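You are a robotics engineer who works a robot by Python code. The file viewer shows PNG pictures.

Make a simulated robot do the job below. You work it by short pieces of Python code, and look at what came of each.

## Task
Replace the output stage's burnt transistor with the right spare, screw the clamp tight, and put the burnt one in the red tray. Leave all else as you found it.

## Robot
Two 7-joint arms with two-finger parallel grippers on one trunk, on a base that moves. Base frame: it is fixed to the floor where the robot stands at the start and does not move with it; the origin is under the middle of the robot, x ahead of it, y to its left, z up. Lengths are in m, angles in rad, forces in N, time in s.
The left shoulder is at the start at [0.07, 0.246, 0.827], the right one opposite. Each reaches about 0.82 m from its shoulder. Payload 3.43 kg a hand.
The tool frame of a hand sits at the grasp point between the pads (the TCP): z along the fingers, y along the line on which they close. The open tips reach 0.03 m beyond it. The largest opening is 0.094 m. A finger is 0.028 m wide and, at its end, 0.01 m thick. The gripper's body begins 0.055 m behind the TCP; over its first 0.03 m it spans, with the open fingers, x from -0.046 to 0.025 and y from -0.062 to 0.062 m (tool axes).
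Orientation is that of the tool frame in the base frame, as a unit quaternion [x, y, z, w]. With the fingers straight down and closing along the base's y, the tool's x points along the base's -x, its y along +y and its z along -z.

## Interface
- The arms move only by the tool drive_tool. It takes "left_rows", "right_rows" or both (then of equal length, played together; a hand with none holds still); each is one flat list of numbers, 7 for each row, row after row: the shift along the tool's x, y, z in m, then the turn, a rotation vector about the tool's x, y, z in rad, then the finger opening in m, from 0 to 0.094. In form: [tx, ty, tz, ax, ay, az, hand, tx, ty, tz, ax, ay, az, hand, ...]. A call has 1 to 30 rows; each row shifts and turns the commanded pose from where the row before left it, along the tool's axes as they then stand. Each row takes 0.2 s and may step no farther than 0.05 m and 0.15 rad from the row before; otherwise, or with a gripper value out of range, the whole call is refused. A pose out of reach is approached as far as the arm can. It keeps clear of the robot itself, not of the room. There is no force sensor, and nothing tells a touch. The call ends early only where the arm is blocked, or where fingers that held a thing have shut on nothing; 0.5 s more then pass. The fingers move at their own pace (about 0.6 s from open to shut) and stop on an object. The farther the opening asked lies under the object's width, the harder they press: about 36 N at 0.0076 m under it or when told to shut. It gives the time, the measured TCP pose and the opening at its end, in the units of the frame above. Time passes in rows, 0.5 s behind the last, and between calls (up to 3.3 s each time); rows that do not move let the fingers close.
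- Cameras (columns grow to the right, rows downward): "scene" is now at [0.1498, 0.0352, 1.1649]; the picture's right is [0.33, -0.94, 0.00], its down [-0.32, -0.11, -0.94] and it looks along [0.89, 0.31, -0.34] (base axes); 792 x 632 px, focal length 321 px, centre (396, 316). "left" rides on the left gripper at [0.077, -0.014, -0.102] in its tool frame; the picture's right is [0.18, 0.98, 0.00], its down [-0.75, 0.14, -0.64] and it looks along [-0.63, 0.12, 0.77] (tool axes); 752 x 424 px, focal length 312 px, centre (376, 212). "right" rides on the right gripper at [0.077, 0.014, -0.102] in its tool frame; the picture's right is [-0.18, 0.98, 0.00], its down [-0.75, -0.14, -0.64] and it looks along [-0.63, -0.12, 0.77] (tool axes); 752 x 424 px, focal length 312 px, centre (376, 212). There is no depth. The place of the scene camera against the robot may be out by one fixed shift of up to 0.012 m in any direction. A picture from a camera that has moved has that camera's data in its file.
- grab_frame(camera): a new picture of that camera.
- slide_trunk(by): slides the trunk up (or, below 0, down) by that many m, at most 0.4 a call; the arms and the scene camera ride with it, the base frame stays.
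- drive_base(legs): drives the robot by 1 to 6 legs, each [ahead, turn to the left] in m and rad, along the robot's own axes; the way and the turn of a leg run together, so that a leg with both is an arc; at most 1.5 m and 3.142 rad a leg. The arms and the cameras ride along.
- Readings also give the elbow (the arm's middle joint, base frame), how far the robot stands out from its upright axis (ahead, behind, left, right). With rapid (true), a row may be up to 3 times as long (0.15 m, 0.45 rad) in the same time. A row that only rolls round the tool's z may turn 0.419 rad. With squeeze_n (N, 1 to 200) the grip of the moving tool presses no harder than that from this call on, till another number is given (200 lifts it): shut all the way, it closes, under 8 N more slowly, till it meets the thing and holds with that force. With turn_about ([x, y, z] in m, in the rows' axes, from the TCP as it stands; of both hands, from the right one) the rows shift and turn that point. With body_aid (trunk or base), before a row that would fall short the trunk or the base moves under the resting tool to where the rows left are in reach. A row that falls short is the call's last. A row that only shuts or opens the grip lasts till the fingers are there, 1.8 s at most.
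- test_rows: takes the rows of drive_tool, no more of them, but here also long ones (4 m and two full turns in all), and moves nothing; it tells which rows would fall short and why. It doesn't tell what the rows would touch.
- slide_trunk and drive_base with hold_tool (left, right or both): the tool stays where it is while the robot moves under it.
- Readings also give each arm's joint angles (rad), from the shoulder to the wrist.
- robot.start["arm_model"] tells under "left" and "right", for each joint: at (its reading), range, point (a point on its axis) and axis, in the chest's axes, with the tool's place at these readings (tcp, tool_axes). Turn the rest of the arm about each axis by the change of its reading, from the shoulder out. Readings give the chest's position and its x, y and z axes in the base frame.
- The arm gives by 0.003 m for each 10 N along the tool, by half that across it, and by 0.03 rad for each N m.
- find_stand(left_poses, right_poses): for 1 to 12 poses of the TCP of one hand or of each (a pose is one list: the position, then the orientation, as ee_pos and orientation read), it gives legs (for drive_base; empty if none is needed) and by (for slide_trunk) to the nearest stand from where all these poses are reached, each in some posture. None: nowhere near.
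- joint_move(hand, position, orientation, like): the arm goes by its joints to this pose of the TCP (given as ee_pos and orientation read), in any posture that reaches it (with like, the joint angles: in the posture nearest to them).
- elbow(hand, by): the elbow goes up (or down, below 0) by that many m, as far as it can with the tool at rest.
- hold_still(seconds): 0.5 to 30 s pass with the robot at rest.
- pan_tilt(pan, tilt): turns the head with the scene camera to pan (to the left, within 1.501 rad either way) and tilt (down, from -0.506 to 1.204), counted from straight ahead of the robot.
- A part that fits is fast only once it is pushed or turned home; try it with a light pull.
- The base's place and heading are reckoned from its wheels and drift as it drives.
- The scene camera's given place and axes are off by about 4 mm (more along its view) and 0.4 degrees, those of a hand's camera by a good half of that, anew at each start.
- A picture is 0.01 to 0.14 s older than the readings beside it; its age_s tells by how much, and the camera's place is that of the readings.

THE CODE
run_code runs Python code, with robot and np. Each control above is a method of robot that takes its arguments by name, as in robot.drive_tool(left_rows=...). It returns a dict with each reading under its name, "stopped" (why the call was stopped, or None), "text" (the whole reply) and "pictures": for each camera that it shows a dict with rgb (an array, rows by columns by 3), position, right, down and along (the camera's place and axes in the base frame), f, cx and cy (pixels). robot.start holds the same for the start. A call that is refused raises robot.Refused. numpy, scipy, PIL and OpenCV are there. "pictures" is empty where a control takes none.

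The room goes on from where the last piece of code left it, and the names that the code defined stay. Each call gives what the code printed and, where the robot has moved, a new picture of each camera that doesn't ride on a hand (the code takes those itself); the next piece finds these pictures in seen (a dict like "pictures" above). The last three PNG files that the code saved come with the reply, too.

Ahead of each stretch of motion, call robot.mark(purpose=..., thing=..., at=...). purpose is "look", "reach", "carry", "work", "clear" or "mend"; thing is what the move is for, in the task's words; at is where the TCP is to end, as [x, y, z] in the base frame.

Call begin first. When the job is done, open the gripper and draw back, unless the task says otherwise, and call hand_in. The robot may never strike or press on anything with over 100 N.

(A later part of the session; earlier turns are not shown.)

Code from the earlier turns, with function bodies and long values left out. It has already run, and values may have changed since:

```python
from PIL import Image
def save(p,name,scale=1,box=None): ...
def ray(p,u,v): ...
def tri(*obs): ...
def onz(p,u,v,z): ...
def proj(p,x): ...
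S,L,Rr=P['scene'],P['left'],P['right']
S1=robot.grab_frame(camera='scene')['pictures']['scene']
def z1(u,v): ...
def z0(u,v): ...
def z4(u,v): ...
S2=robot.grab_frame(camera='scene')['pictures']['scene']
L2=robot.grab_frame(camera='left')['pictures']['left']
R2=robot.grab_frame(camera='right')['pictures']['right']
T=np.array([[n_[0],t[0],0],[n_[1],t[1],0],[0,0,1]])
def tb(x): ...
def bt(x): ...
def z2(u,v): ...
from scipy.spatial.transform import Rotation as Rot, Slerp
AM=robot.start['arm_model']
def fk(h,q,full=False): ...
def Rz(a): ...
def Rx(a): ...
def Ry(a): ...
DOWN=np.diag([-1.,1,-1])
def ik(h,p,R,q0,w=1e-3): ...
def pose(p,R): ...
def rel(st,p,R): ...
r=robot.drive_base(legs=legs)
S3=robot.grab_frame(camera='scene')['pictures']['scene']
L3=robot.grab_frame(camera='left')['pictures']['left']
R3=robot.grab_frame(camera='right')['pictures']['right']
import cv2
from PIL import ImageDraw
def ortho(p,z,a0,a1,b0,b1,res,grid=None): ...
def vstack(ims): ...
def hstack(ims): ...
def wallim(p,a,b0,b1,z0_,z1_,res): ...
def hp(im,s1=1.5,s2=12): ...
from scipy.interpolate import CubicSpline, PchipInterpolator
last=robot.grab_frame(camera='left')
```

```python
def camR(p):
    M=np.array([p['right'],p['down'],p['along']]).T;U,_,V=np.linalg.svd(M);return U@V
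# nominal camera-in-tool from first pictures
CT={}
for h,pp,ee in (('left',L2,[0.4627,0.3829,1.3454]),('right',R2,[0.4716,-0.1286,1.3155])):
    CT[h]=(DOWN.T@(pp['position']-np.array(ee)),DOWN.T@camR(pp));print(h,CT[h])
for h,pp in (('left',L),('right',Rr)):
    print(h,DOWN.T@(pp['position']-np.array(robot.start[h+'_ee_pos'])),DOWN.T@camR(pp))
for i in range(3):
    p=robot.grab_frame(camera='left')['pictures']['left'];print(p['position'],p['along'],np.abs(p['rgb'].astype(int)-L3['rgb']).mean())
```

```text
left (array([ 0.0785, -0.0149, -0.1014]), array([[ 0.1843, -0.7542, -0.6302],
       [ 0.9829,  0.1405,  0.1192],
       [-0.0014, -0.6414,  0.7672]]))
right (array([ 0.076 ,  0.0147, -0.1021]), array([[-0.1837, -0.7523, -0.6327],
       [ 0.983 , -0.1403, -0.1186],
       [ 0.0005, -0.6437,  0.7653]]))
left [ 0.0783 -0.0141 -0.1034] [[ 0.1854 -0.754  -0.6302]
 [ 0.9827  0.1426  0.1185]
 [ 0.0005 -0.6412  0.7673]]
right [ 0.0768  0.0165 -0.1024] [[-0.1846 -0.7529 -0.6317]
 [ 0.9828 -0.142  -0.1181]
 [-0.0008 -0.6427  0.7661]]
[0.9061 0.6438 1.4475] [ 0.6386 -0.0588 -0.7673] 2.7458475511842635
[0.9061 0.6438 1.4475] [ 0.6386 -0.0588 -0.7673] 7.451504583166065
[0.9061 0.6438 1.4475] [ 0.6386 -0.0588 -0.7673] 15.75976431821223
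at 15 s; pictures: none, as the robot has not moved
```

```python
def nomcam(s):
    a=np.radians(10.65);t=np.radians(40)
    right=np.array([s*np.sin(a),np.cos(a),0]);along=np.array([-np.sin(t)*np.cos(a),s*np.sin(t)*np.sin(a),np.cos(t)])
    return np.array([0.077,-s*0.0145,-0.102]),np.array([right,np.cross(along,right),along]).T
CT={'left':nomcam(1),'right':nomcam(-1)}
class St: pass
st=St()
st.r={'left_ee_pos':[0.9836,0.6367,1.3458],'left_orientation':[0.138,0.99,0,-0.001],'right_ee_pos':[0.8519,0.1408,1.3152],'right_orientation':[0.138,0.99,0,0],
'left_joint angles':[2.878,0.119,-0.272,0.944,0.915,-2.464,0.649],'right_joint angles':[2.896,-0.035,0.328,1.096,0.766,-2.26,1.131],'chest position':[0.4333,0.3937,1.1269],'chest axes':[[0.962,-0.273,0.0],[0.273,0.962,-0.0005],[0.0002,0.0005,1.0]]}
def meas(h): return tb(st.r[h+'_ee_pos']),T.T@Rot.from_quat(st.r[h+'_orientation']).as_matrix()
def campose(h,p):
    R=camR(p)@CT[h][1].T;return tb(p['position']-R@CT[h][0]),T.T@R
def chest(): return tb(st.r['chest position']),T.T@np.array(st.r['chest axes']).T
def fkw(h,q=None):
    c,C=chest();p,R=fk(h,st.r[h+'_joint angles'] if q is None else q);return c+C@p,C@R
def rv(R): return Rot.from_matrix(R).as_rotvec()
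def grab(c,n=4):
    ps=[robot.grab_frame(camera=c)['pictures'][c] for i in range(n)]
    p=dict(ps[-1]);p['rgb']=np.mean([q['rgb'] for q in ps],0).round().astype('u1')
    if c!='scene': p['ee']=meas(c);p['cmd']=(st.cmd[c][0].copy(),st.cmd[c][1].copy())
    return p
for h,p in (('left',L3),('right',R3)):
    for a in (meas(h),campose(h,p),fkw(h)): print(h,a[0],rv(a[1]@DOWN.T))
st.cmd={'left':campose('left',L3),'right':campose('right',R3)};st.w={'left':0.094,'right':0.094}
def plan(h,wps,v=0.04,w=0.13,n=None,ease=True,start=None):
    """wps: list of (p,R,width); returns list of poses"""
    p0,R0=start or st.cmd[h]
    Ps=[p0]+[np.array(x[0],float) for x in wps];Rs=[R0]+[x[1] for x in wps];Ws=[st.w[h]]+[x[2] for x in wps]
    c=[0]
    for i in range(len(wps)): c.append(c[-1]+max(np.linalg.norm(Ps[i+1]-Ps[i])/v,np.linalg.norm(rv(Rs[i+1]@Rs[i].T))/w,1e-3))
    c=np.array(c);fp=PchipInterpolator(c,np.array(Ps));fr=Slerp(c,Rot.from_matrix(np.array(Rs)))
    if n is None: n=int(np.ceil(c[-1]+(1 if ease and c[-1]>2 else 0)))
    d=np.ones(n)
    if ease and n>2: d[0]=d[-1]=0.5
    s=np.minimum(np.cumsum(d)/d.sum()*c[-1],c[-1])
    return [(fp(x),fr(x).as_matrix(),float(np.interp(x,c,Ws))) for x in s]
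def torows(h,poses):
    p,R=st.cmd[h];rows=[]
    for q,Q,wd in poses:
        rows+=list(R.T@(q-p))+list(rv(R.T@Q))+[wd];p,R=q,Q
    return [float(x) for x in rows]
def test(**k):
    r=robot.test_rows(**{h+'_rows':torows(h,v) for h,v in k.items()});print(r['text']);return r
def show(hs=('left','right')):
    for h in hs:
        m=meas(h);print(h,'p',m[0],'err mm',(m[0]-st.cmd[h][0])*1000,'rot',rv(m[1]@st.cmd[h][1].T),'w',st.r[h+'_width'],'q',st.r[h+'_joint angles'],'elb',tb(st.r[h+'_elbow']))
def go(left=None,right=None,quiet=False,**kw):
    k={h:v for h,v in (('left',left),('right',right)) if v}
    n=max(len(v) for v in k.values());k={h:v+[v[-1]]*(n-len(v)) for h,v in k.items()}
    for i in range(0,n,30):
        r=robot.drive_tool(**{h+'_rows':torows(h,v[i:i+30]) for h,v in k.items()},**kw);st.r=r
        for h,v in k.items():
            e=v[i:i+30][-1];st.cmd[h]=(np.array(e[0]),e[1]);st.w[h]=e[2]
        if r['stopped']:
            print('STOPPED',r['text']);show(k)
            for h in k: st.cmd[h]=meas(h)
            raise RuntimeError('stopped: '+str(r['stopped']))
    if not quiet: print('t',r['time']);show(k)
    return r
tau=0.33
RLg=Rx(-tau)@Rz(np.pi/2)@DOWN
Cg=np.array([0.612,0.279,0.8135]);pLg=Cg-RLg[:,2]*0.023
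pre=pLg-RLg[:,2]*0.07
pl=plan('left',[([0.67,0.55,1.04],Rx(-0.2)@Rz(1.0)@DOWN,0.07),([0.62,0.35,0.98],RLg,0.055),(pre,RLg,0.055)])
print(len(pl),pre);test(left=pl)
pl2=pl+plan('left',[(pLg,RLg,0.055)],start=(pre,RLg));test(left=pl2)
def simq(h,poses,q=None,ch=None,every=3):
    c,C=ch or chest();q=np.array(st.r[h+'_joint angles'] if q is None else q)
    for i,(p,R,_) in enumerate(poses):
        q,e=ik(h,C.T@(p-c),C.T@R,q)
        if i%every==0 or i==len(poses)-1: print(i,p,q.round(2),round(e,4),(c+C@fk(h,q,True)[2][3]).round(2))
    return q
qLg=simq('left',pl2)
```

```text
left [0.758  0.8935 1.3458] [-0.0003  0.002   0.0158]
left [0.7583 0.8935 1.3454] [-0.0006  0.0018  0.0154]
left [0.7577 0.8917 1.3458] [-0.0011 -0.0004  0.0159]
right [0.775  0.3807 1.3152] [0.     0.     0.0158]
right [0.7747 0.3824 1.3139] [-0.0005  0.0019  0.0168]
right [0.7746 0.3807 1.316 ] [-0.0009 -0.0024  0.0154]
21 [0.612  0.3091 0.9015]
left hand would fall short: row 4, 5, 6, 7, 8, 9, 10, 11, 12, 13, 14, 15, 16, 17, 18, 19, 20, 21 (row 4: the arm would meet the robot's body; short by 0.01 m and 0.017 rad; another posture of the arm reaches the last pose; with body_aid the robot looks for a place from which the rows are in reach)
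left hand would fall short: row 4, 5, 6, 7, 8, 9, 10, 11, 12, 13, 14, 15, 16, 17, 18, 19, 20, 21, 22, 23 (row 4: the arm would meet the robot's body; short by 0.01 m and 0.017 rad; another posture of the arm reaches the last pose; with body_aid the robot looks for a place from which the rows are in reach)
0 [0.7552 0.8818 1.328 ] [ 2.92  0.09 -0.29  1.07  0.85 -2.34  0.61] 0.0 [0.46 0.78 1.4 ]
3 [0.7355 0.8064 1.232 ] [ 2.97 -0.35 -0.52  1.59  1.08 -1.97  0.44] 0.0 [0.44 0.66 1.4 ]
6 [0.714  0.723  1.1505] [ 2.97 -0.4  -0.3   1.78  1.1  -1.8   0.71] 0.0287 [0.44 0.65 1.39]
9 [0.6911 0.633  1.0844] [ 2.97  0.38  0.49  2.08  0.03 -1.23  1.71] 0.0 [0.44 0.84 1.39]
12 [0.6669 0.5377 1.035 ] [ 2.89  0.14  0.64  2.12  0.13 -0.91  1.93] 0.0 [0.46 0.77 1.4 ]
15 [0.6367 0.4203 1.0073] [ 2.84 -0.16  0.83  1.98  0.32 -0.75  2.25] 0.0 [0.47 0.68 1.39]
18 [0.6165 0.3331 0.9595] [ 2.73 -0.4   0.92  1.81  0.34 -0.6   2.52] 0.0 [0.49 0.62 1.36]
21 [0.612  0.2978 0.8684] [ 2.24 -0.4   0.94  1.67 -0.46 -0.5   3.  ] 0.0137 [0.58 0.62 1.27]
22 [0.612  0.2865 0.8353] [ 2.07 -0.4   0.91  1.59 -0.57 -0.5   3.  ] 0.0243 [0.6  0.62 1.23]
at 15 s; pictures: scene
```

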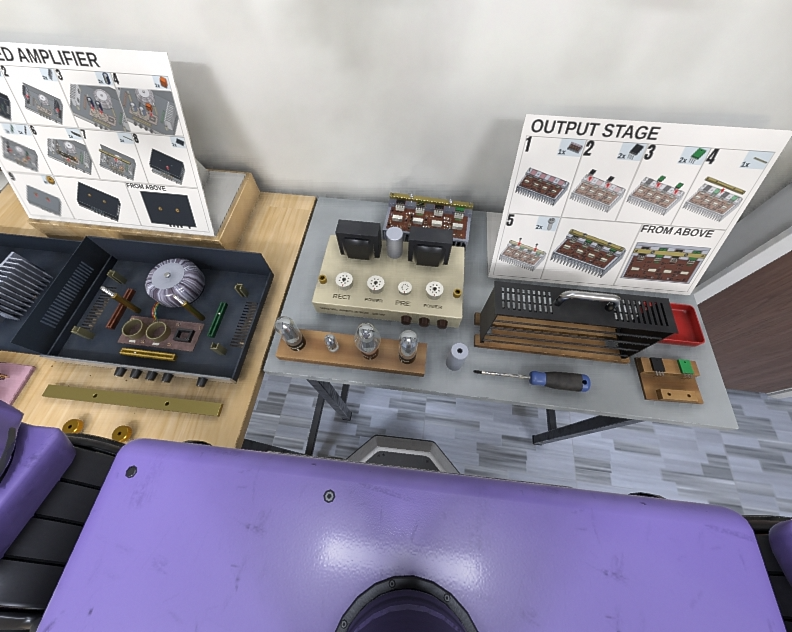

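```python
def rot(ax,a):
    K=np.array([[0,-ax[2],ax[1]],[ax[2],0,-ax[0]],[-ax[1],ax[0],0]]);return np.eye(3)+np.sin(a)*K+(1-np.cos(a))*K@K
def cr(a,b): return np.array([a[1]*b[2]-a[2]*b[1],a[2]*b[0]-a[0]*b[2],a[0]*b[1]-a[1]*b[0]])
def sp1(w,u,v):
    u=u-w*(w@u);v=v-w*(w@v);return np.arctan2(w@cr(u,v),u@v)
def sp2(w1,w2,u,v):
    d=w1@w2;al=(d*(w2@u)-w1@v)/(d*d-1);be=(d*(w1@v)-w2@u)/(d*d-1);x=cr(w1,w2)
    g=(u@u-al*al-be*be-2*al*be*d)/(x@x)
    if g<0: return []
    return [(sp1(w1,z,v),sp1(w2,u,z)) for z in (al*w1+be*w2+s*np.sqrt(g)*x for s in (1,-1))]
def allik(h,p,R,ch=None,n=73):
    c,C=ch or chest();p=C.T@(np.array(p)-c);R=C.T@R
    m=AM[h];ax=np.array(m['axis']);ax/=np.linalg.norm(ax,axis=1)[:,None];pt=np.array(m['point']);at=np.array(m['at']);rg=np.array(m['range'])
    R0=np.array(m['tool_axes']).T;Sh=pt[1];E=pt[3];W0=pt[5];W=p+R@R0.T@(W0-np.array(m['tcp']))
    D=np.linalg.norm(W-Sh);u=W0-E;v=Sh-E;cs=(u@u+v@v-D*D)/2/np.linalg.norm(u)/np.linalg.norm(v)
    out=[]
    if abs(cs)>1: return out
    th0=sp1(ax[3],u,v)
    wrap=lambda x:(x+np.pi)%(2*np.pi)-np.pi
    for t4 in (th0+np.arccos(cs),th0-np.arccos(cs)):
        if not rg[3,0]<wrap(at[3]+t4)<rg[3,1]: continue
        R4=rot(ax[3],t4)
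        for q3 in np.linspace(rg[2,0],rg[2,1],n):
            R3_=rot(ax[2],q3-at[2]);w=R3_@(E-Sh+R4@u)
            for t1,t2 in sp2(ax[0],ax[1],w,W-Sh):
                Ru=rot(ax[0],t1)@rot(ax[1],t2)@R3_;Rw=(Ru@R4).T@R@R0.T
                for t5,t6 in sp2(ax[4],ax[5],ax[6],Rw@ax[6]):
                    t7=sp1(ax[6],ax[5],(rot(ax[4],t5)@rot(ax[5],t6)).T@Rw@ax[5])
                    q=wrap(at+[t1,t2,q3-at[2],t4,t5,t6,t7]);mg=np.minimum(q-rg[:,0],rg[:,1]-q).min()
                    if mg>0: out.append((q,mg,c+C@(Sh+Ru@(E-Sh))))
    return out
def lst(h,p,R,ch=None,n=25):
    for q,mg,e in sorted(allik(h,p,R,ch,n),key=lambda x:(x[0][5]>0,x[0][2])): print('  ',q.round(2),round(mg,2),e.round(2))
print(chest())
print('grasp cam right');lst('left',pLg,RLg,n=50)
Rb=Rx(-tau)@Rz(-np.pi/2)@DOWN
print('grasp cam left');lst('left',pLg,Rb,n=50)
chF=(np.array([0.41,0.503,1.127]),np.eye(3))
print('final stand');lst('left',pLg,RLg,chF,n=50)
print('right screwL');lst('right',[0.975,0.552,1.04],Ry(-0.09)@DOWN,chF)
print('right hole2');lst('right',[0.611,0.012,0.99],DOWN,chF)
print('right hole1');lst('right',[0.611,0.047,0.99],DOWN,chF)
print('right spare');lst('right',[0.668,0.005,0.85],DOWN,chF)
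print('right burnt');lst('right',[0.98,0.53,0.885],DOWN,chF)
```

```text
[0.59 0.68 0.96]
   [ 0.76 -0.19  1.83  1.58 -1.78 -1.9   0.54] 0.21 [0.57 0.67 0.93]
   [ 0.61 -0.24  1.94  1.58 -1.87 -2.02  0.49] 0.16 [0.54 0.66 0.91]
   [ 0.45 -0.31  2.04  1.58 -1.99 -2.13  0.42] 0.1 [0.5  0.64 0.89]
   [ 0.28 -0.4   2.15  1.58 -2.16 -2.21  0.31] 0.0 [0.46 0.61 0.88]
   [ 1.35 -0.16  1.41  1.58  0.91  1.33  2.96] 0.04 [0.64 0.68 1.06]
   [ 1.2  -0.14  1.52  1.58  0.73  1.48  2.86] 0.14 [0.63 0.68 1.02]
   [ 1.06 -0.14  1.62  1.58  0.55  1.63  2.74] 0.26 [0.62 0.68 0.99]
   [ 0.91 -0.16  1.73  1.58  0.35  1.76  2.61] 0.24 [0.59 0.68 0.96]
   [ 0.76 -0.19  1.83  1.58  0.15  1.9   2.46] 0.21 [0.57 0.67 0.93]
   [ 0.61 -0.24  1.94  1.58 -0.08  2.02  2.29] 0.16 [0.54 0.66 0.91]
   [ 0.45 -0.31  2.04  1.58 -0.32  2.13  2.1 ] 0.1 [0.5  0.64 0.89]
   [ 0.28 -0.4   2.15  1.58 -0.59  2.21  1.89] 0.0 [0.46 0.61 0.88]
final stand
   [ 1.71 -0.35  1.2   1.79 -1.47 -1.01 -2.22] 0.05 [0.74 0.62 1.15]
   [ 1.44 -0.26  1.31  1.79 -1.57 -1.29 -2.2 ] 0.14 [0.75 0.65 1.08]
   [ 1.2  -0.21  1.41  1.79 -1.64 -1.53 -2.21] 0.19 [0.74 0.66 1.02]
   [ 0.98 -0.19  1.52  1.79 -1.72 -1.74 -2.24] 0.21 [0.71 0.67 0.97]
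   [ 0.76 -0.19  1.62  1.79 -1.8  -1.93 -2.28] 0.21 [0.67 0.67 0.93]
   [ 0.53 -0.21  1.73  1.79 -1.9  -2.09 -2.34] 0.19 [0.62 0.66 0.89]
   [ 0.3  -0.26  1.83  1.79 -2.05 -2.23 -2.46] 0.14 [0.57 0.65 0.87]
   [ 0.02 -0.35  1.94  1.79 -2.3  -2.29 -2.66] 0.05 [0.5  0.62 0.86]
   [ 1.71 -0.35  1.2   1.79  1.13  1.01  0.39] 0.05 [0.74 0.62 1.15]
   [ 1.44 -0.26  1.31  1.79  0.85  1.29  0.22] 0.14 [0.75 0.65 1.08]
   [ 1.2  -0.21  1.41  1.79  0.6   1.53  0.04] 0.19 [0.74 0.66 1.02]
   [ 0.98 -0.19  1.52  1.79  0.36  1.74 -0.16] 0.21 [0.71 0.67 0.97]
   [ 0.76 -0.19  1.62  1.79  0.1   1.93 -0.38] 0.21 [0.67 0.67 0.93]
   [ 0.53 -0.21  1.73  1.79 -0.19  2.09 -0.63] 0.19 [0.62 0.66 0.89]
   [ 0.3  -0.26  1.83  1.79 -0.5   2.23 -0.9 ] 0.14 [0.57 0.65 0.87]
   [ 0.02 -0.35  1.94  1.79 -0.82  2.29 -1.19] 0.05 [0.5  0.62 0.86]
right screwL
   [ 2.38 -0.38  0.43  1.04  0.31 -1.41  1.  ] 0.02 [0.68 0.37 1.3 ]
   [ 2.3  -0.25  0.64  1.04  0.02 -1.45  1.14] 0.15 [0.7  0.35 1.29]
   [ 2.2  -0.14  0.86  1.04 -0.22 -1.54  1.29] 0.26 [0.72 0.32 1.28]
   [ 2.08 -0.06  1.07  1.04 -0.43 -1.65  1.43] 0.34 [0.74 0.3  1.26]
   [ 1.96 -0.01  1.28  1.04 -0.61 -1.79  1.55] 0.39 [0.75 0.29 1.23]
   [ 1.83  0.02  1.5   1.04 -0.76 -1.94  1.66] 0.42 [0.76 0.28 1.2 ]
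   [ 1.69  0.01  1.71  1.04 -0.89 -2.11  1.76] 0.41 [0.77 0.28 1.17]
   [ 1.56 -0.02  1.92  1.04 -1.   -2.3   1.86] 0.38 [0.77 0.29 1.14]
   [ 1.44 -0.08  2.14  1.04 -1.09 -2.51  1.96] 0.32 [0.77 0.31 1.11]
   [ 1.33 -0.17  2.35  1.04 -1.15 -2.77  2.09] 0.1 [0.76 0.33 1.08]
   [ 2.38 -0.38  0.43  1.04  2.64  1.41 -2.95] 0.02 [0.68 0.37 1.3 ]
   [ 2.3  -0.25  0.64  1.04  2.33  1.45 -2.83] 0.15 [0.7  0.35 1.29]
   [ 2.2  -0.14  0.86  1.04  2.02  1.54 -2.75] 0.25 [0.72 0.32 1.28]
   [ 2.08 -0.06  1.07  1.04  1.72  1.65 -2.71] 0.29 [0.74 0.3  1.26]
   [ 1.96 -0.01  1.28  1.04  1.42  1.79 -2.71] 0.29 [0.75 0.29 1.23]
   [ 1.83  0.02  1.5   1.04  1.12  1.94 -2.75] 0.25 [0.76 0.28 1.2 ]
   [ 1.69  0.01  1.71  1.04  0.8   2.11 -2.84] 0.17 [0.77 0.28 1.17]
   [ 1.56 -0.02  1.92  1.04  0.46  2.3  -2.97] 0.03 [0.77 0.29 1.14]
   [ 1.33 -0.17  2.35  1.04 -0.42  2.77  2.82] 0.1 [0.76 0.33 1.08]
right hole2
   [ 1.21 -0.17 -1.92  2.41  2.78 -2.73 -0.99] 0.08 [0.76 0.28 1.04]
   [ 1.68 -0.29 -1.71  2.41  2.02 -1.96 -1.49] 0.11 [0.76 0.31 1.16]
   [ 2.1  -0.3  -1.5   2.41  1.59 -1.5  -1.58] 0.1 [0.73 0.31 1.27]
   [ 2.54 -0.22 -1.28  2.41  1.12 -1.1  -1.49] 0.11 [0.65 0.29 1.36]
   [ 2.1   2.4   1.5   2.41 -0.37 -2.82  1.26] 0.04 [0.31 0.04 1.03]
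   [ 1.68  2.41  1.71  2.41 -0.68 -2.22  0.78] 0.11 [0.28 0.04 1.11]
   [ 1.21  2.51  1.92  2.41 -0.74 -1.74  0.47] 0.06 [0.28 0.06 1.21]
   [ 1.21 -0.17 -1.92  2.41 -2.71  2.73 -0.2 ] 0.11 [0.76 0.28 1.04]
   [ 1.68 -0.29 -1.71  2.41 -2.41  1.96  0.37] 0.11 [0.76 0.31 1.16]
   [ 2.1  -0.3  -1.5   2.41 -2.42  1.5   0.68] 0.1 [0.73 0.31 1.27]
   [ 2.54 -0.22 -1.28  2.41 -2.62  1.1   1.06] 0.11 [0.65 0.29 1.36]
   [2.1  2.4  1.5  2.41 0.26 2.82 1.89] 0.04 [0.31 0.04 1.03]
   [1.68 2.41 1.71 2.41 0.89 2.22 2.35] 0.11 [0.28 0.04 1.11]
   [1.21 2.51 1.92 2.41 1.33 1.74 2.54] 0.06 [0.28 0.06 1.21]
right hole1
   [ 1.3  -0.34 -1.92  2.51  2.51 -2.51 -1.15] 0.0 [0.75 0.33 1.06]
   [ 2.48 -0.38 -1.28  2.51  1.24 -1.18 -1.49] 0.0 [0.66 0.34 1.34]
   [ 2.09  2.41  1.5   2.51 -0.35 -2.78  1.34] 0.0 [0.31 0.04 1.03]
   [ 1.71  2.42  1.71  2.51 -0.64 -2.24  0.9 ] 0.0 [0.28 0.04 1.1 ]
   [ 1.29  2.5   1.92  2.51 -0.72 -1.81  0.61] 0.0 [0.28 0.06 1.2 ]
   [ 1.3  -0.34 -1.92  2.51 -2.62  2.51  0.01] 0.0 [0.75 0.33 1.06]
   [ 2.48 -0.38 -1.28  2.51 -2.55  1.18  1.01] 0.0 [0.66 0.34 1.34]
   [2.09 2.41 1.5  2.51 0.35 2.78 2.04] 0.0 [0.31 0.04 1.03]
   [1.71 2.42 1.71 2.51 0.9  2.24 2.44] 0.0 [0.28 0.04 1.1 ]
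   [1.29 2.5  1.92 2.51 1.28 1.81 2.62] 0.0 [0.28 0.06 1.2 ]
right spare
   [-1.07  0.84 -2.14  2.25 -1.28 -2.    0.68] 0.08 [0.33 0.03 1.03]
   [ 1.25 -0.36 -1.5   2.25  2.57 -1.97 -1.24] 0.04 [0.75 0.33 1.04]
   [ 1.57 -0.3  -1.28  2.25  2.23 -1.61 -1.48] 0.1 [0.76 0.32 1.12]
   [ 1.94 -0.16 -1.07  2.25  1.86 -1.18 -1.66] 0.25 [0.76 0.28 1.22]
   [ 2.5   0.25 -0.86  2.25  1.   -0.5  -1.54] 0.27 [0.66 0.16 1.34]
   [ 2.91  0.59 -0.86  2.25 -0.47 -0.4  -0.34] 0.05 [0.55 0.08 1.35]
   [ 2.5   2.56  0.86  2.25 -1.19 -2.55  0.87] 0.01 [0.36 0.08 0.93]
   [ 1.94  2.26  1.07  2.25 -1.28 -1.88  0.65] 0.27 [0.33 0.02 1.06]
   [ 1.57  2.16  1.28  2.25 -1.27 -1.61  0.58] 0.27 [0.34 0.   1.12]
   [ 1.25  2.13  1.5   2.25 -1.25 -1.41  0.53] 0.27 [ 0.36 -0.    1.17]
   [ 0.93  2.14  1.71  2.25 -1.22 -1.22  0.47] 0.27 [ 0.38 -0.    1.21]
   [ 0.59  2.18  1.92  2.25 -1.17 -1.02  0.39] 0.27 [0.41 0.   1.25]
   [ 0.21  2.31  2.14  2.25 -1.04 -0.74  0.23] 0.26 [0.46 0.03 1.3 ]
   [-1.07  0.84 -2.14  2.25  0.54  2.    2.5 ] 0.08 [0.33 0.03 1.03]
   [ 0.93 -0.35 -1.71  2.25 -1.9   2.35  0.49] 0.05 [0.71 0.33 0.96]
   [ 1.25 -0.36 -1.5   2.25 -1.86  1.97  0.61] 0.04 [0.75 0.33 1.04]
   [ 1.57 -0.3  -1.28  2.25 -1.87  1.61  0.7 ] 0.1 [0.76 0.32 1.12]
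   [ 1.94 -0.16 -1.07  2.25 -1.93  1.18  0.83] 0.25 [0.76 0.28 1.22]
   [ 2.5   0.25 -0.86  2.25 -2.39  0.5   1.35] 0.27 [0.66 0.16 1.34]
   [ 2.91  0.59 -0.86  2.25  2.47  0.4   2.6 ] 0.05 [0.55 0.08 1.35]
   [ 2.5   2.56  0.86  2.25 -0.1   2.55  1.96] 0.01 [0.36 0.08 0.93]
   [1.94 2.26 1.07 2.25 0.66 1.88 2.59] 0.27 [0.33 0.02 1.06]
   [1.57 2.16 1.28 2.25 0.91 1.61 2.76] 0.24 [0.34 0.   1.12]
   [1.25 2.13 1.5  2.25 1.08 1.41 2.86] 0.14 [ 0.36 -0.    1.17]
   [0.93 2.14 1.71 2.25 1.24 1.22 2.93] 0.07 [ 0.38 -0.    1.21]
   [0.59 2.18 1.92 2.25 1.42 1.02 2.99] 0.02 [0.41 0.   1.25]
   [0.21 2.31 2.14 2.25 1.72 0.74 2.99] 0.02 [0.46 0.03 1.3 ]
right burnt
   [ 2.04 -0.32  0.43  1.03  0.05 -1.19  0.96] 0.08 [0.73 0.36 1.23]
   [ 1.97 -0.2   0.64  1.03 -0.24 -1.26  1.11] 0.2 [0.75 0.33 1.21]
   [ 1.87 -0.1   0.86  1.03 -0.49 -1.36  1.25] 0.31 [0.76 0.31 1.19]
   [ 1.76 -0.02  1.07  1.03 -0.7  -1.49  1.36] 0.38 [0.77 0.29 1.17]
   [ 1.64  0.03  1.28  1.03 -0.88 -1.63  1.46] 0.43 [0.77 0.28 1.14]
   [ 1.51  0.06  1.5   1.03 -1.03 -1.78  1.53] 0.46 [0.77 0.27 1.11]
   [ 1.38  0.05  1.71  1.03 -1.17 -1.93  1.59] 0.45 [0.77 0.27 1.08]
   [ 1.26  0.02  1.92  1.03 -1.31 -2.09  1.64] 0.42 [0.76 0.28 1.05]
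   [ 1.14 -0.04  2.14  1.03 -1.45 -2.24  1.67] 0.36 [0.75 0.29 1.02]
   [ 1.03 -0.13  2.35  1.03 -1.61 -2.39  1.68] 0.21 [0.73 0.31 1.  ]
   [ 2.04 -0.32  0.43  1.03  2.53  1.19 -2.84] 0.08 [0.73 0.36 1.23]
   [ 1.97 -0.2   0.64  1.03  2.2   1.26 -2.73] 0.2 [0.75 0.33 1.21]
   [ 1.87 -0.1   0.86  1.03  1.88  1.36 -2.66] 0.31 [0.76 0.31 1.19]
   [ 1.76 -0.02  1.07  1.03  1.58  1.49 -2.64] 0.36 [0.77 0.29 1.17]
   [ 1.64  0.03  1.28  1.03  1.29  1.63 -2.66] 0.34 [0.77 0.28 1.14]
   [ 1.51  0.06  1.5   1.03  1.01  1.78 -2.71] 0.29 [0.77 0.27 1.11]
   [ 1.38  0.05  1.71  1.03  0.72  1.93 -2.8 ] 0.2 [0.77 0.27 1.08]
   [ 1.26  0.02  1.92  1.03  0.41  2.09 -2.92] 0.08 [0.76 0.28 1.05]
at 15 s; pictures: none, as the robot has not moved
```

```python
dz=np.array([0,0,0.1])
def sh(poses): return [(p-dz,R,w) for p,R,w in poses]
stR=(st.cmd['right'][0]+dz,st.cmd['right'][1]);stL=(st.cmd['left'][0]+dz,st.cmd['left'][1])
H=np.array([0.74,0.56,1.145]);az=np.radians(60);zd=np.array([np.cos(az),np.sin(az),0])
for s in (1,-1):
    Rg=Rz(s*np.pi/2)@DOWN;pg=Cg+[0,0,0.0215]
    xd=np.array([0,0,s*1.]);Rh=np.array([xd,np.cross(zd,xd),zd]).T
    a=plan('right',[(pg+[0.005,0,0.12],Rg,0.055),(pg,Rg,0.055)],start=stR,v=.08,w=.3,ease=False)
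    b=plan('right',[(pg+[0.01,0,0.16],Rg,0.0),(H-0.0215*zd,Rh,0)],start=(pg,Rg),v=.08,w=.3,ease=False)
    print(s,len(a),len(b),np.linalg.norm(rv(Rh@Rg.T)));test(right=sh(a+b));simq('right',sh(a+b),every=2)
RLh=Rz(az-np.pi/2)@DOWN
a=plan('left',[(H+[0,0,0.16],RLh,0.06),(H+[0,0,0.06],RLh,0.06)],start=stL,v=.08,w=.3)
test(left=sh(a));simq('left',sh(a),every=1)
```

```text
1 8 12 2.773492570857111
right hand would fall short: row 6, 11, 12, 13, 14, 15, 16, 17, 18, 19, 20 (row 6: joint 4 at its end (1 is at the shoulder); short by 0.038 m and 0.122 rad; another posture of the arm reaches the last pose; with body_aid the robot looks for a place from which the rows are in reach)
0 [0.7354 0.355  1.2463] [ 2.97  0.31  0.59  1.57  0.28 -1.95  0.95] 0.0 [0.45 0.18 1.4 ]
2 [0.672  0.3112 1.1066] [ 2.94  0.78  0.64  2.17 -0.25 -1.66  0.64] 0.0 [0.45 0.07 1.34]
4 [0.631  0.285  0.9617] [ 2.71  1.07  0.51  2.49 -0.84 -1.46  0.31] 0.0 [0.47 0.01 1.25]
6 [0.6144 0.279  0.8127] [ 2.17  1.03  0.47  2.45 -1.52 -1.15  0.09] 0.0 [0.53 0.02 1.2 ]
8 [0.616  0.279  0.8242] [ 2.19  1.07  0.49  2.46 -1.47 -1.2   0.08] 0.0 [0.52 0.01 1.19]
10 [0.6275 0.2813 0.9194] [ 2.33  1.17  0.72  2.51 -1.17 -1.53 -0.03] 0.0218 [ 0.49 -0.    1.2 ]
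12 [0.6431 0.3039 0.9681] [ 2.16  1.12  1.09  2.51 -1.27 -1.65 -0.23] 0.0614 [0.51 0.01 1.2 ]
14 [0.6626 0.3485 1.0053] [ 2.1   1.01  1.22  2.51 -1.57 -1.51 -0.52] 0.0858 [0.54 0.03 1.21]
16 [0.6861 0.4129 1.0305] [ 1.57  1.17  1.42  2.51 -2.56 -0.86 -1.08] 0.0784 [0.52 0.   1.12]
18 [0.7138 0.4947 1.0434] [ 0.54  0.91  2.24  2.51 -2.86 -0.67 -1.9 ] 0.0072 [0.49 0.04 0.97]
19 [0.7292 0.5414 1.045 ] [ 0.75  0.83  2.06  2.35 -2.86 -0.44 -2.16] 0.0 [0.53 0.06 0.98]
-1 8 12 2.773492570857111
right hand would fall short: row 6, 11, 12, 13, 14, 15, 16, 17, 18, 19, 20 (row 6: joint 4 at its end (1 is at the shoulder); short by 0.038 m and 0.122 rad; another posture of the arm reaches the last pose; with body_aid the robot looks for a place from which the rows are in reach)
0 [0.7354 0.355  1.2463] [ 2.97  0.31  0.59  1.57  0.28 -1.95  1.44] 0.0 [0.45 0.18 1.4 ]
2 [0.672  0.3112 1.1066] [ 2.97  0.75  0.61  2.17 -0.24 -1.64  2.07] 0.0 [0.44 0.07 1.34]
4 [0.631  0.285  0.9617] [ 2.9   0.82  0.31  2.49 -0.76 -1.18  2.55] 0.0 [0.46 0.05 1.32]
6 [0.6144 0.279  0.8127] [ 2.47  0.07  0.08  2.45 -1.33 -0.13  3.  ] 0.0001 [0.58 0.24 1.33]
8 [0.616  0.279  0.8242] [ 2.52  0.05  0.08  2.46 -0.95 -0.12  2.63] 0.0 [0.57 0.25 1.34]
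10 [0.6275 0.2813 0.9194] [ 2.86  0.36  0.19  2.51 -0.86 -0.61  2.57] 0.0217 [0.48 0.16 1.38]
12 [0.6431 0.3039 0.9681] [ 2.91  0.5   0.38  2.51 -1.17 -0.79  2.62] 0.0614 [0.46 0.13 1.37]
14 [0.6626 0.3485 1.0053] [ 2.37  0.93  0.97  2.51 -1.57 -1.33  2.62] 0.0858 [0.52 0.04 1.25]
16 [0.6861 0.4129 1.0305] [ 1.61  1.17  1.39  2.51 -2.57 -0.86  2.08] 0.0784 [0.52 0.   1.13]
18 [0.7138 0.4947 1.0434] [ 0.54  0.91  2.24  2.51 -2.86 -0.67  1.24] 0.0072 [0.49 0.04 0.97]
19 [0.7292 0.5414 1.045 ] [ 0.75  0.83  2.06  2.35 -2.86 -0.44  0.98] 0.0 [0.53 0.06 0.98]
every row is in reach
0 [0.755  0.8325 1.3432] [ 2.94  0.03 -0.21  1.07  0.93 -2.4   0.64] 0.0 [0.45 0.76 1.4 ]
1 [0.7491 0.7254 1.3269] [ 2.97  0.22  0.39  1.22  0.58 -2.32  0.97] 0.0 [0.44 0.8  1.4 ]
2 [0.7445 0.6416 1.2977] [ 2.95  0.12  0.5   1.3   0.54 -2.15  0.91] 0.0 [0.45 0.77 1.41]
3 [0.7414 0.5853 1.2591] [ 2.92  0.06  0.59  1.38  0.48 -1.98  0.81] 0.0 [0.45 0.75 1.4 ]
4 [0.74   0.5607 1.2145] [ 2.89  0.05  0.64  1.48  0.37 -1.8   0.68] 0.0 [0.46 0.75 1.4 ]
5 [0.74  0.56  1.149] [ 2.86  0.06  0.63  1.65  0.24 -1.56  0.57] 0.0 [0.47 0.75 1.4 ]
6 [0.74  0.56  1.105] [ 2.82  0.05  0.61  1.73  0.16 -1.4   0.53] 0.0 [0.48 0.75 1.39]
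at 15 s; pictures: scene
```

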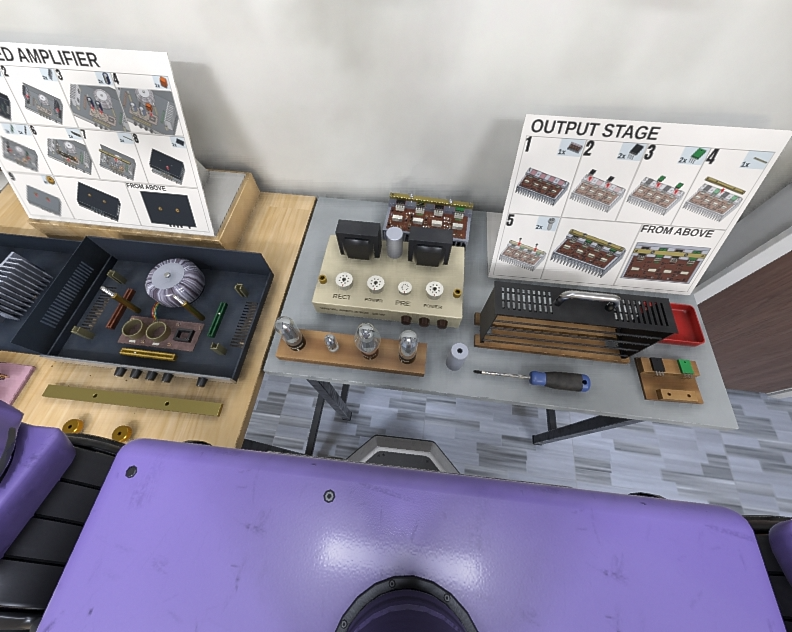

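```python
dz=np.array([0,0,0.125])
stR=(st.cmd['right'][0]+dz,st.cmd['right'][1]);stL=(st.cmd['left'][0]+dz,st.cmd['left'][1])
Rg0=Rz(np.pi/2)@DOWN;Rg=Ry(-0.12)@Rg0;print(Rg)
pg=Cg-Rg[:,2]*0.023
H=np.array([0.83,0.52,1.13]);az=np.radians(30);zd=np.array([np.cos(az),np.sin(az),0])
xd=np.array([0,0,1.]);Rh=np.array([xd,np.cross(zd,xd),zd]).T
def wpsR(): return [([0.66,0.285,1.03],Rg0,0.05),([0.625,0.28,0.96],Rg0,0.05),([0.612,0.279,0.895],Ry(-0.09)@Rg0,0.05)]
a=plan('right',wpsR()+[(pg,Rg,0.05)],start=stR,v=.06,w=.3,ease=False)
Rm=Slerp([0,1],Rot.from_matrix([Rg0,Rh]))(0.5).as_matrix()
wm=(np.array([0.66,0.30,1.21])+H-0.213*zd)/2
b=plan('right',[([0.612,0.279,0.895],Ry(-0.09)@Rg0,0),([0.625,0.28,0.96],Rg0,0),([0.66,0.30,1.02],Rg0,0),(wm+0.19*Rm[:,2],Rm,0),(H-0.023*zd,Rh,0)],start=(pg,Rg),v=.06,w=.25,ease=False)
print(len(a),len(b));test(right=sh(a+b));simq('right',sh(a+b),every=2)
RLh=Rz(az-np.pi/2)@DOWN
a=plan('left',[(H+[0,0,0.16],RLh,0.06),(H+[0,0,0.06],RLh,0.06)],start=stL,v=.08,w=.3)
test(left=sh(a));simq('left',sh(a),every=1)
print('cage',tb(tri((R2,*(np.array([824,360])/2)),(S3,675,333))[0]), tb(onz(R2,*(np.array([824,360])/2),0.94)),tb(onz(R2,*(np.array([842,303])/2),0.94)),tb(onz(R3,178,32,0.94)))
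vstack([ortho(p,0.94,0.64,0.76,0.05,0.45,0.0004,0.02) for p in (S3,R2,L2,R3)]).save('s2.png')
```

```text
[[-0.     -0.9928  0.1197]
 [-1.      0.      0.    ]
 [-0.     -0.1197 -0.9928]]
11 13
every row is in reach
0 [0.7668 0.3626 1.2574] [ 2.96  0.07  0.37  1.39  0.51 -1.96  0.78] 0.0 [0.45 0.25 1.41]
2 [0.7423 0.3293 1.1466] [ 2.96  0.35  0.45  1.83  0.06 -1.57  0.37] 0.0 [0.45 0.17 1.39]
4 [0.709  0.3043 1.0381] [ 2.88  0.57  0.42  2.15 -0.35 -1.29  0.04] 0.0 [0.47 0.11 1.36]
6 [0.6702 0.2878 0.9314] [ 2.71  0.7   0.34  2.35 -0.82 -1.04 -0.21] 0.0 [0.5  0.08 1.32]
8 [0.6227 0.2798 0.8267] [ 2.41  0.69  0.25  2.45 -1.45 -0.79  0.02] 0.0 [0.55 0.08 1.28]
10 [0.6092 0.279  0.7113] [ 1.85  0.76  0.38  2.3  -2.15 -0.88  0.51] 0.0 [0.59 0.07 1.16]
12 [0.6235 0.2799 0.8301] [ 2.35  0.86  0.34  2.45 -1.43 -0.98  0.04] 0.0 [0.54 0.05 1.25]
14 [0.6824 0.3074 0.9027] [ 2.46  0.75  0.54  2.37 -1.17 -1.12 -0.08] 0.0 [0.54 0.07 1.28]
16 [0.7543 0.3219 0.9136] [ 2.39  0.6   0.59  2.31 -1.6  -1.13 -0.04] 0.0 [0.56 0.11 1.29]
18 [0.7987 0.3402 0.9239] [ 2.31  0.54  0.58  2.31 -2.1  -1.24  0.04] 0.0 [0.58 0.13 1.28]
20 [0.8058 0.3856 0.9482] [ 2.24  0.44  0.56  2.35 -2.49 -1.45  0.09] 0.0 [0.6  0.15 1.28]
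22 [0.8096 0.4628 0.9841] [ 2.22  0.25  0.57  2.28 -2.75 -1.57  0.03] 0.0 [0.62 0.2  1.28]
23 [0.8101 0.5085 1.005 ] [ 2.27  0.11  0.55  2.21 -2.86 -1.57  0.03] 0.0 [0.61 0.25 1.29]
every row is in reach
0 [0.7694 0.8357 1.3433] [ 2.88  0.04 -0.2   0.98  0.94 -2.44  0.64] 0.0 [0.47 0.77 1.4 ]
1 [0.7893 0.732  1.3282] [ 2.86 -0.09 -0.06  1.    0.99 -2.36  0.59] 0.0 [0.48 0.73 1.4 ]
2 [0.8058 0.6462 1.3008] [ 2.8  -0.2   0.04  0.98  1.   -2.27  0.5 ] 0.0 [0.49 0.69 1.38]
3 [0.8183 0.5807 1.2638] [ 2.74 -0.29  0.11  0.95  0.98 -2.16  0.35] 0.0 [0.5  0.66 1.37]
4 [0.8265 0.538  1.2201] [ 2.69 -0.37  0.14  0.97  0.93 -2.02  0.15] 0.0 [0.51 0.64 1.36]
5 [0.8299 0.5203 1.1726] [ 2.67 -0.4   0.18  1.07  0.85 -1.84 -0.11] 0.0 [0.51 0.63 1.35]
6 [0.83   0.52   1.1068] [ 2.66 -0.4   0.23  1.23  0.71 -1.59 -0.25] 0.0 [0.52 0.63 1.35]
7 [0.83  0.52  1.065] [ 2.62 -0.4   0.25  1.31  0.64 -1.45 -0.3 ] 0.0 [0.53 0.63 1.34]
cage [0.6917 0.1025 0.9522] [0.7274 0.1058 0.94  ] [0.6676 0.1104 0.94  ] [0.7351 0.1194 0.94  ]
at 15 s; pictures: scene, s2.png
```

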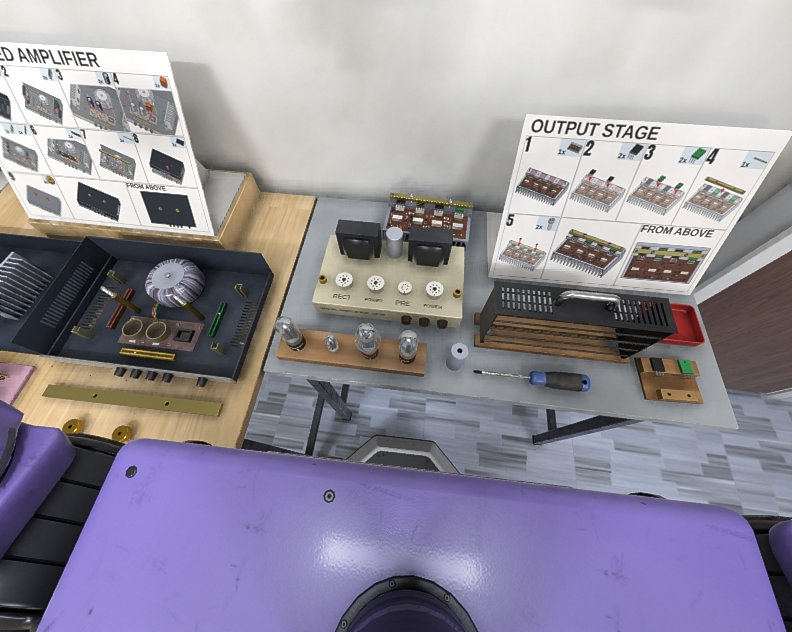

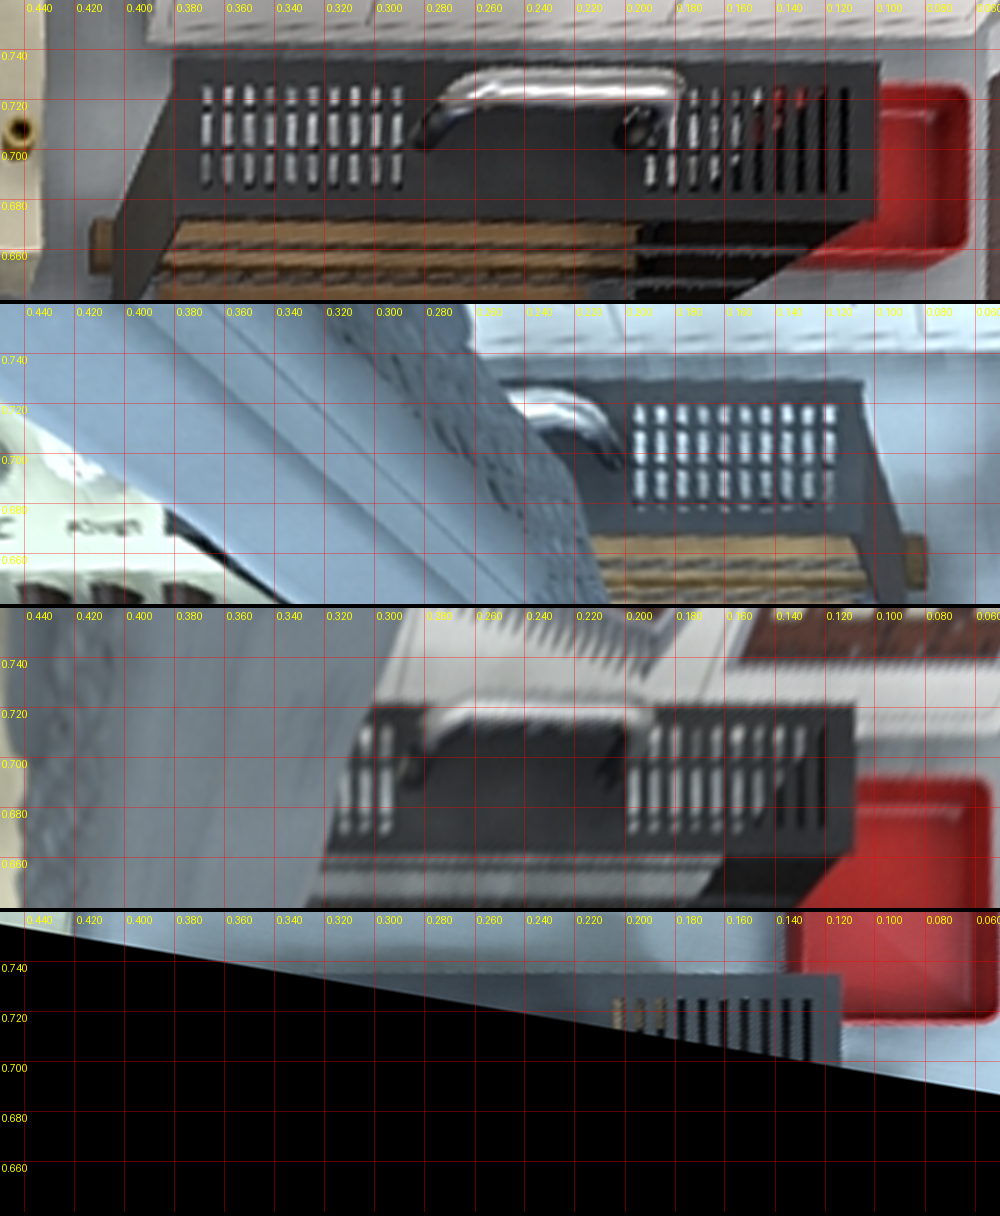

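```python
def mark(purpose,thing,p): robot.mark(purpose=purpose,thing=thing,at=[float(x) for x in bt(p)])
def resync(old):
    c0,C0=old;c1,C1=chest()
    for h in st.cmd:
        p,R=st.cmd[h];st.cmd[h]=(c1+C1@C0.T@(p-c0),Rot.from_matrix(C1@C0.T@R).as_matrix())
mark('reach','screwdriver',pg)
old=chest();st.r=robot.slide_trunk(by=0.12);resync(old);show();print(chest())
go(right=plan('right',[([0.665,0.287,1.05],Rg0,0.05),([0.628,0.283,0.965],Rg0,0.05)]))
print(chest())
R4=grab('right');save(R4,'r.png',2)
print(campose('right',R4)[0],fkw('right')[0])
```

```text
left p [0.7586 0.8922 1.4661] err mm [-1.0011 -2.1342  0.5419] rot [-0.0001 -0.0002 -0.0002] w 0.0942 q [2.878, 0.12, -0.272, 0.946, 0.909, -2.461, 0.646] elb [0.4694 0.795  1.5163]
right p [0.7752 0.3798 1.4364] err mm [-1.0774 -3.4581  2.5579] rot [ 0.0001 -0.0023 -0.0015] w 0.0941 q [2.896, -0.035, 0.328, 1.1, 0.764, -2.257, 1.127] elb [0.4729 0.2767 1.52  ]
(array([0.3026, 0.5026, 1.2471]), array([[ 0.9999, -0.0168,  0.0004],
       [ 0.0168,  0.9999,  0.0001],
       [-0.0004, -0.0001,  1.    ]]))
t 20.7
right p [0.6257 0.281  0.9644] err mm [-2.2836 -1.9604 -0.6   ] rot [-0.0012 -0.0016 -0.0038] w 0.05 q [2.208, 1.103, 0.564, 2.459, -1.368, -1.292, 0.065] elb [0.5101 0.0101 1.3106]
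(array([0.3022, 0.5026, 1.2458]), array([[ 0.9999, -0.0168,  0.0001],
       [ 0.0168,  0.9999,  0.0001],
       [-0.0001, -0.0002,  1.    ]]))
[0.6268 0.2813 0.9636] [0.6274 0.2815 0.9648]
at 21 s; pictures: scene, r.png
```

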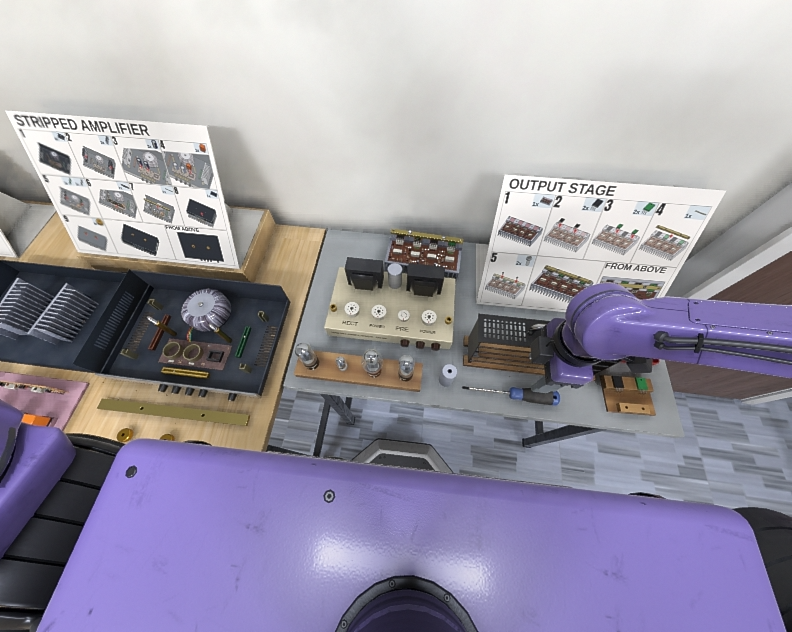

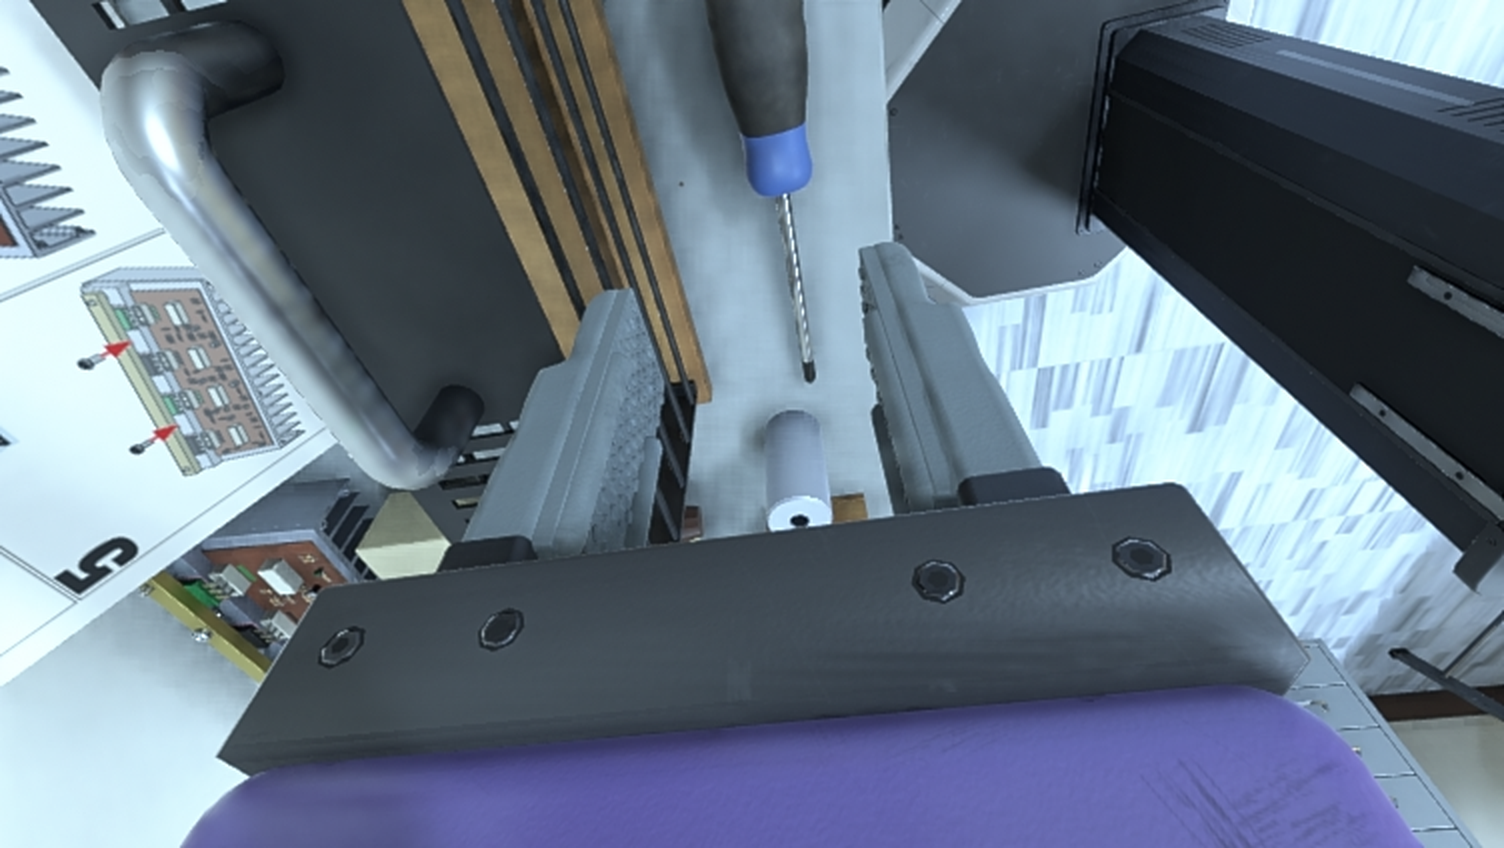

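```python
S4=grab('scene')
print('front',tb(onz(R4,391,97,0.812)),'tip',tb(onz(R4,405.5,191,0.807)),'mid',tb(onz(R4,378,0,0.815)))
print('edge',tb(onz(R4,441,20,0.80)),tb(onz(R4,446,115,0.80)))
print('cage front top',tb(onz(R4,202,0,0.94)),tb(onz(R4,280,179,0.94)),'foot',tb(onz(R4,347,191,0.81)))
print('column',tb(onz(R4,547,108,0.25)),tb(onz(R4,556,40,0.25)))
print('base',tb(onz(R4,486,152,0.25)),tb(onz(R4,547,140,0.25)))
print(tb(tri((R4,399.5,260),(S3,440+119/6,320+184/6))[0]))
save(R4,'r.png',8,(50,230,190,350))
```

```text
front [0.6176 0.2958 0.812 ] tip [0.6184 0.395  0.807 ] mid [0.6158 0.2294 0.815 ]
edge [0.573  0.2516 0.8   ] [0.5729 0.3249 0.8   ]
cage front top [0.6717 0.2059 0.94  ] [0.6735 0.2787 0.94  ] foot [0.6764 0.3817 0.81  ]
column [0.2277 0.6049 0.25  ] [0.2322 0.4397 0.25  ]
base [0.3826 0.7091 0.25  ] [0.2132 0.7024 0.25  ]
[0.6321 0.4244 0.872 ]
at 21 s; pictures: r.png
```

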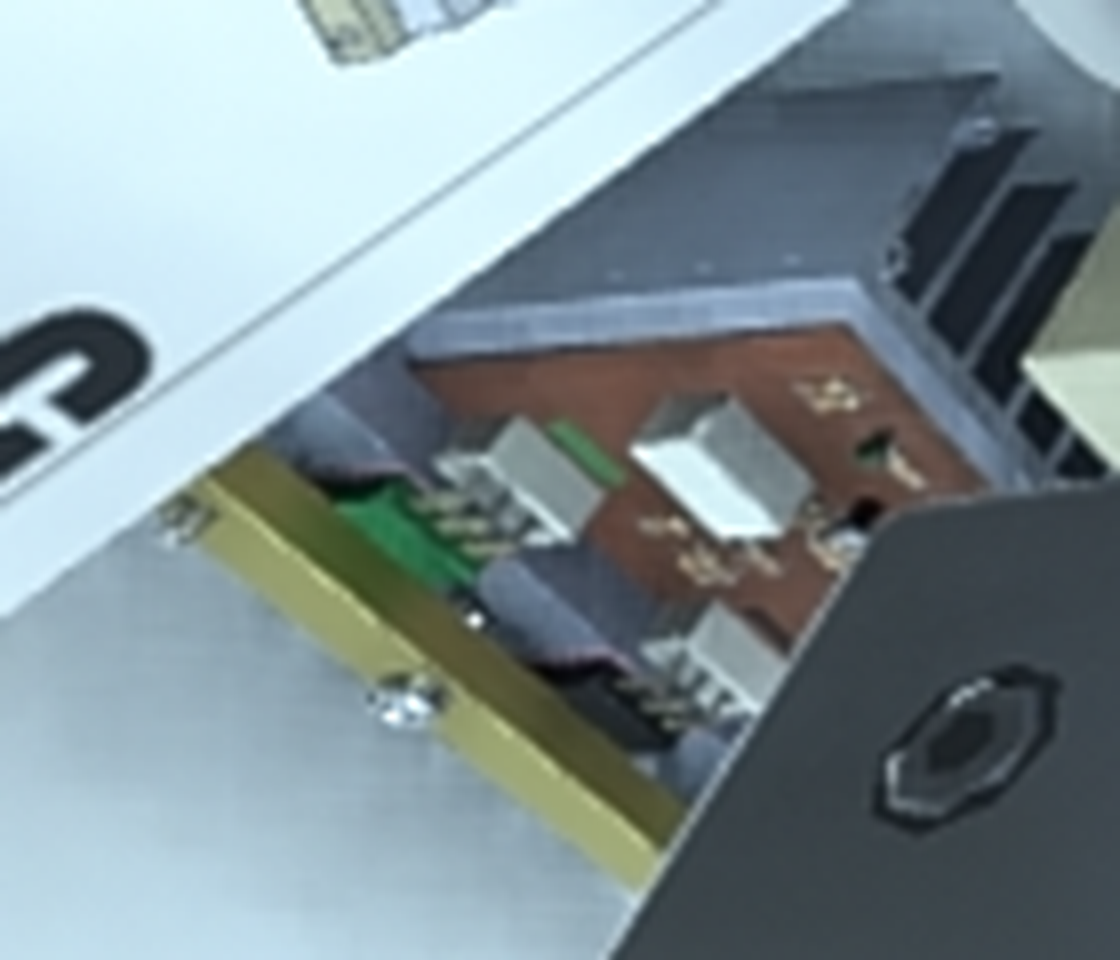

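```python
def est(h,p=None):
    c=campose(h,p or robot.grab_frame(camera=h)['pictures'][h]);m=meas(h)
    return (c[0]+m[0])/2,Rot.from_matrix([c[1],m[1]]).mean().as_matrix()
def sync(h): st.cmd[h]=est(h)
sync('right');sync('left')
Rg=Ry(-0.12)@Rz(-0.012)@Rg0
Cg=np.array([0.617,0.280,0.813]);pg=Cg-Rg[:,2]*0.023
go(right=plan('right',[([0.616,0.280,0.915],Ry(-0.07)@Rg0,0.05),([0.613,0.28,0.872],Rg,0.048)],v=0.025))
R5=grab('right');save(R5,'r.png',2)
print(campose('right',R5)[0],fkw('right')[0])
```

```text
t 22.3
right p [0.6154 0.2778 0.8736] err mm [ 2.4048 -2.173   1.6   ] rot [0.005  0.0007 0.0064] w 0.0469 q [1.873, 1.035, 0.524, 2.396, -1.957, -1.094, 0.29] elb [0.5406 0.0178 1.2678]
[0.6153 0.2791 0.8724] [0.6158 0.2778 0.8745]
at 22 s; pictures: scene, r.png
```

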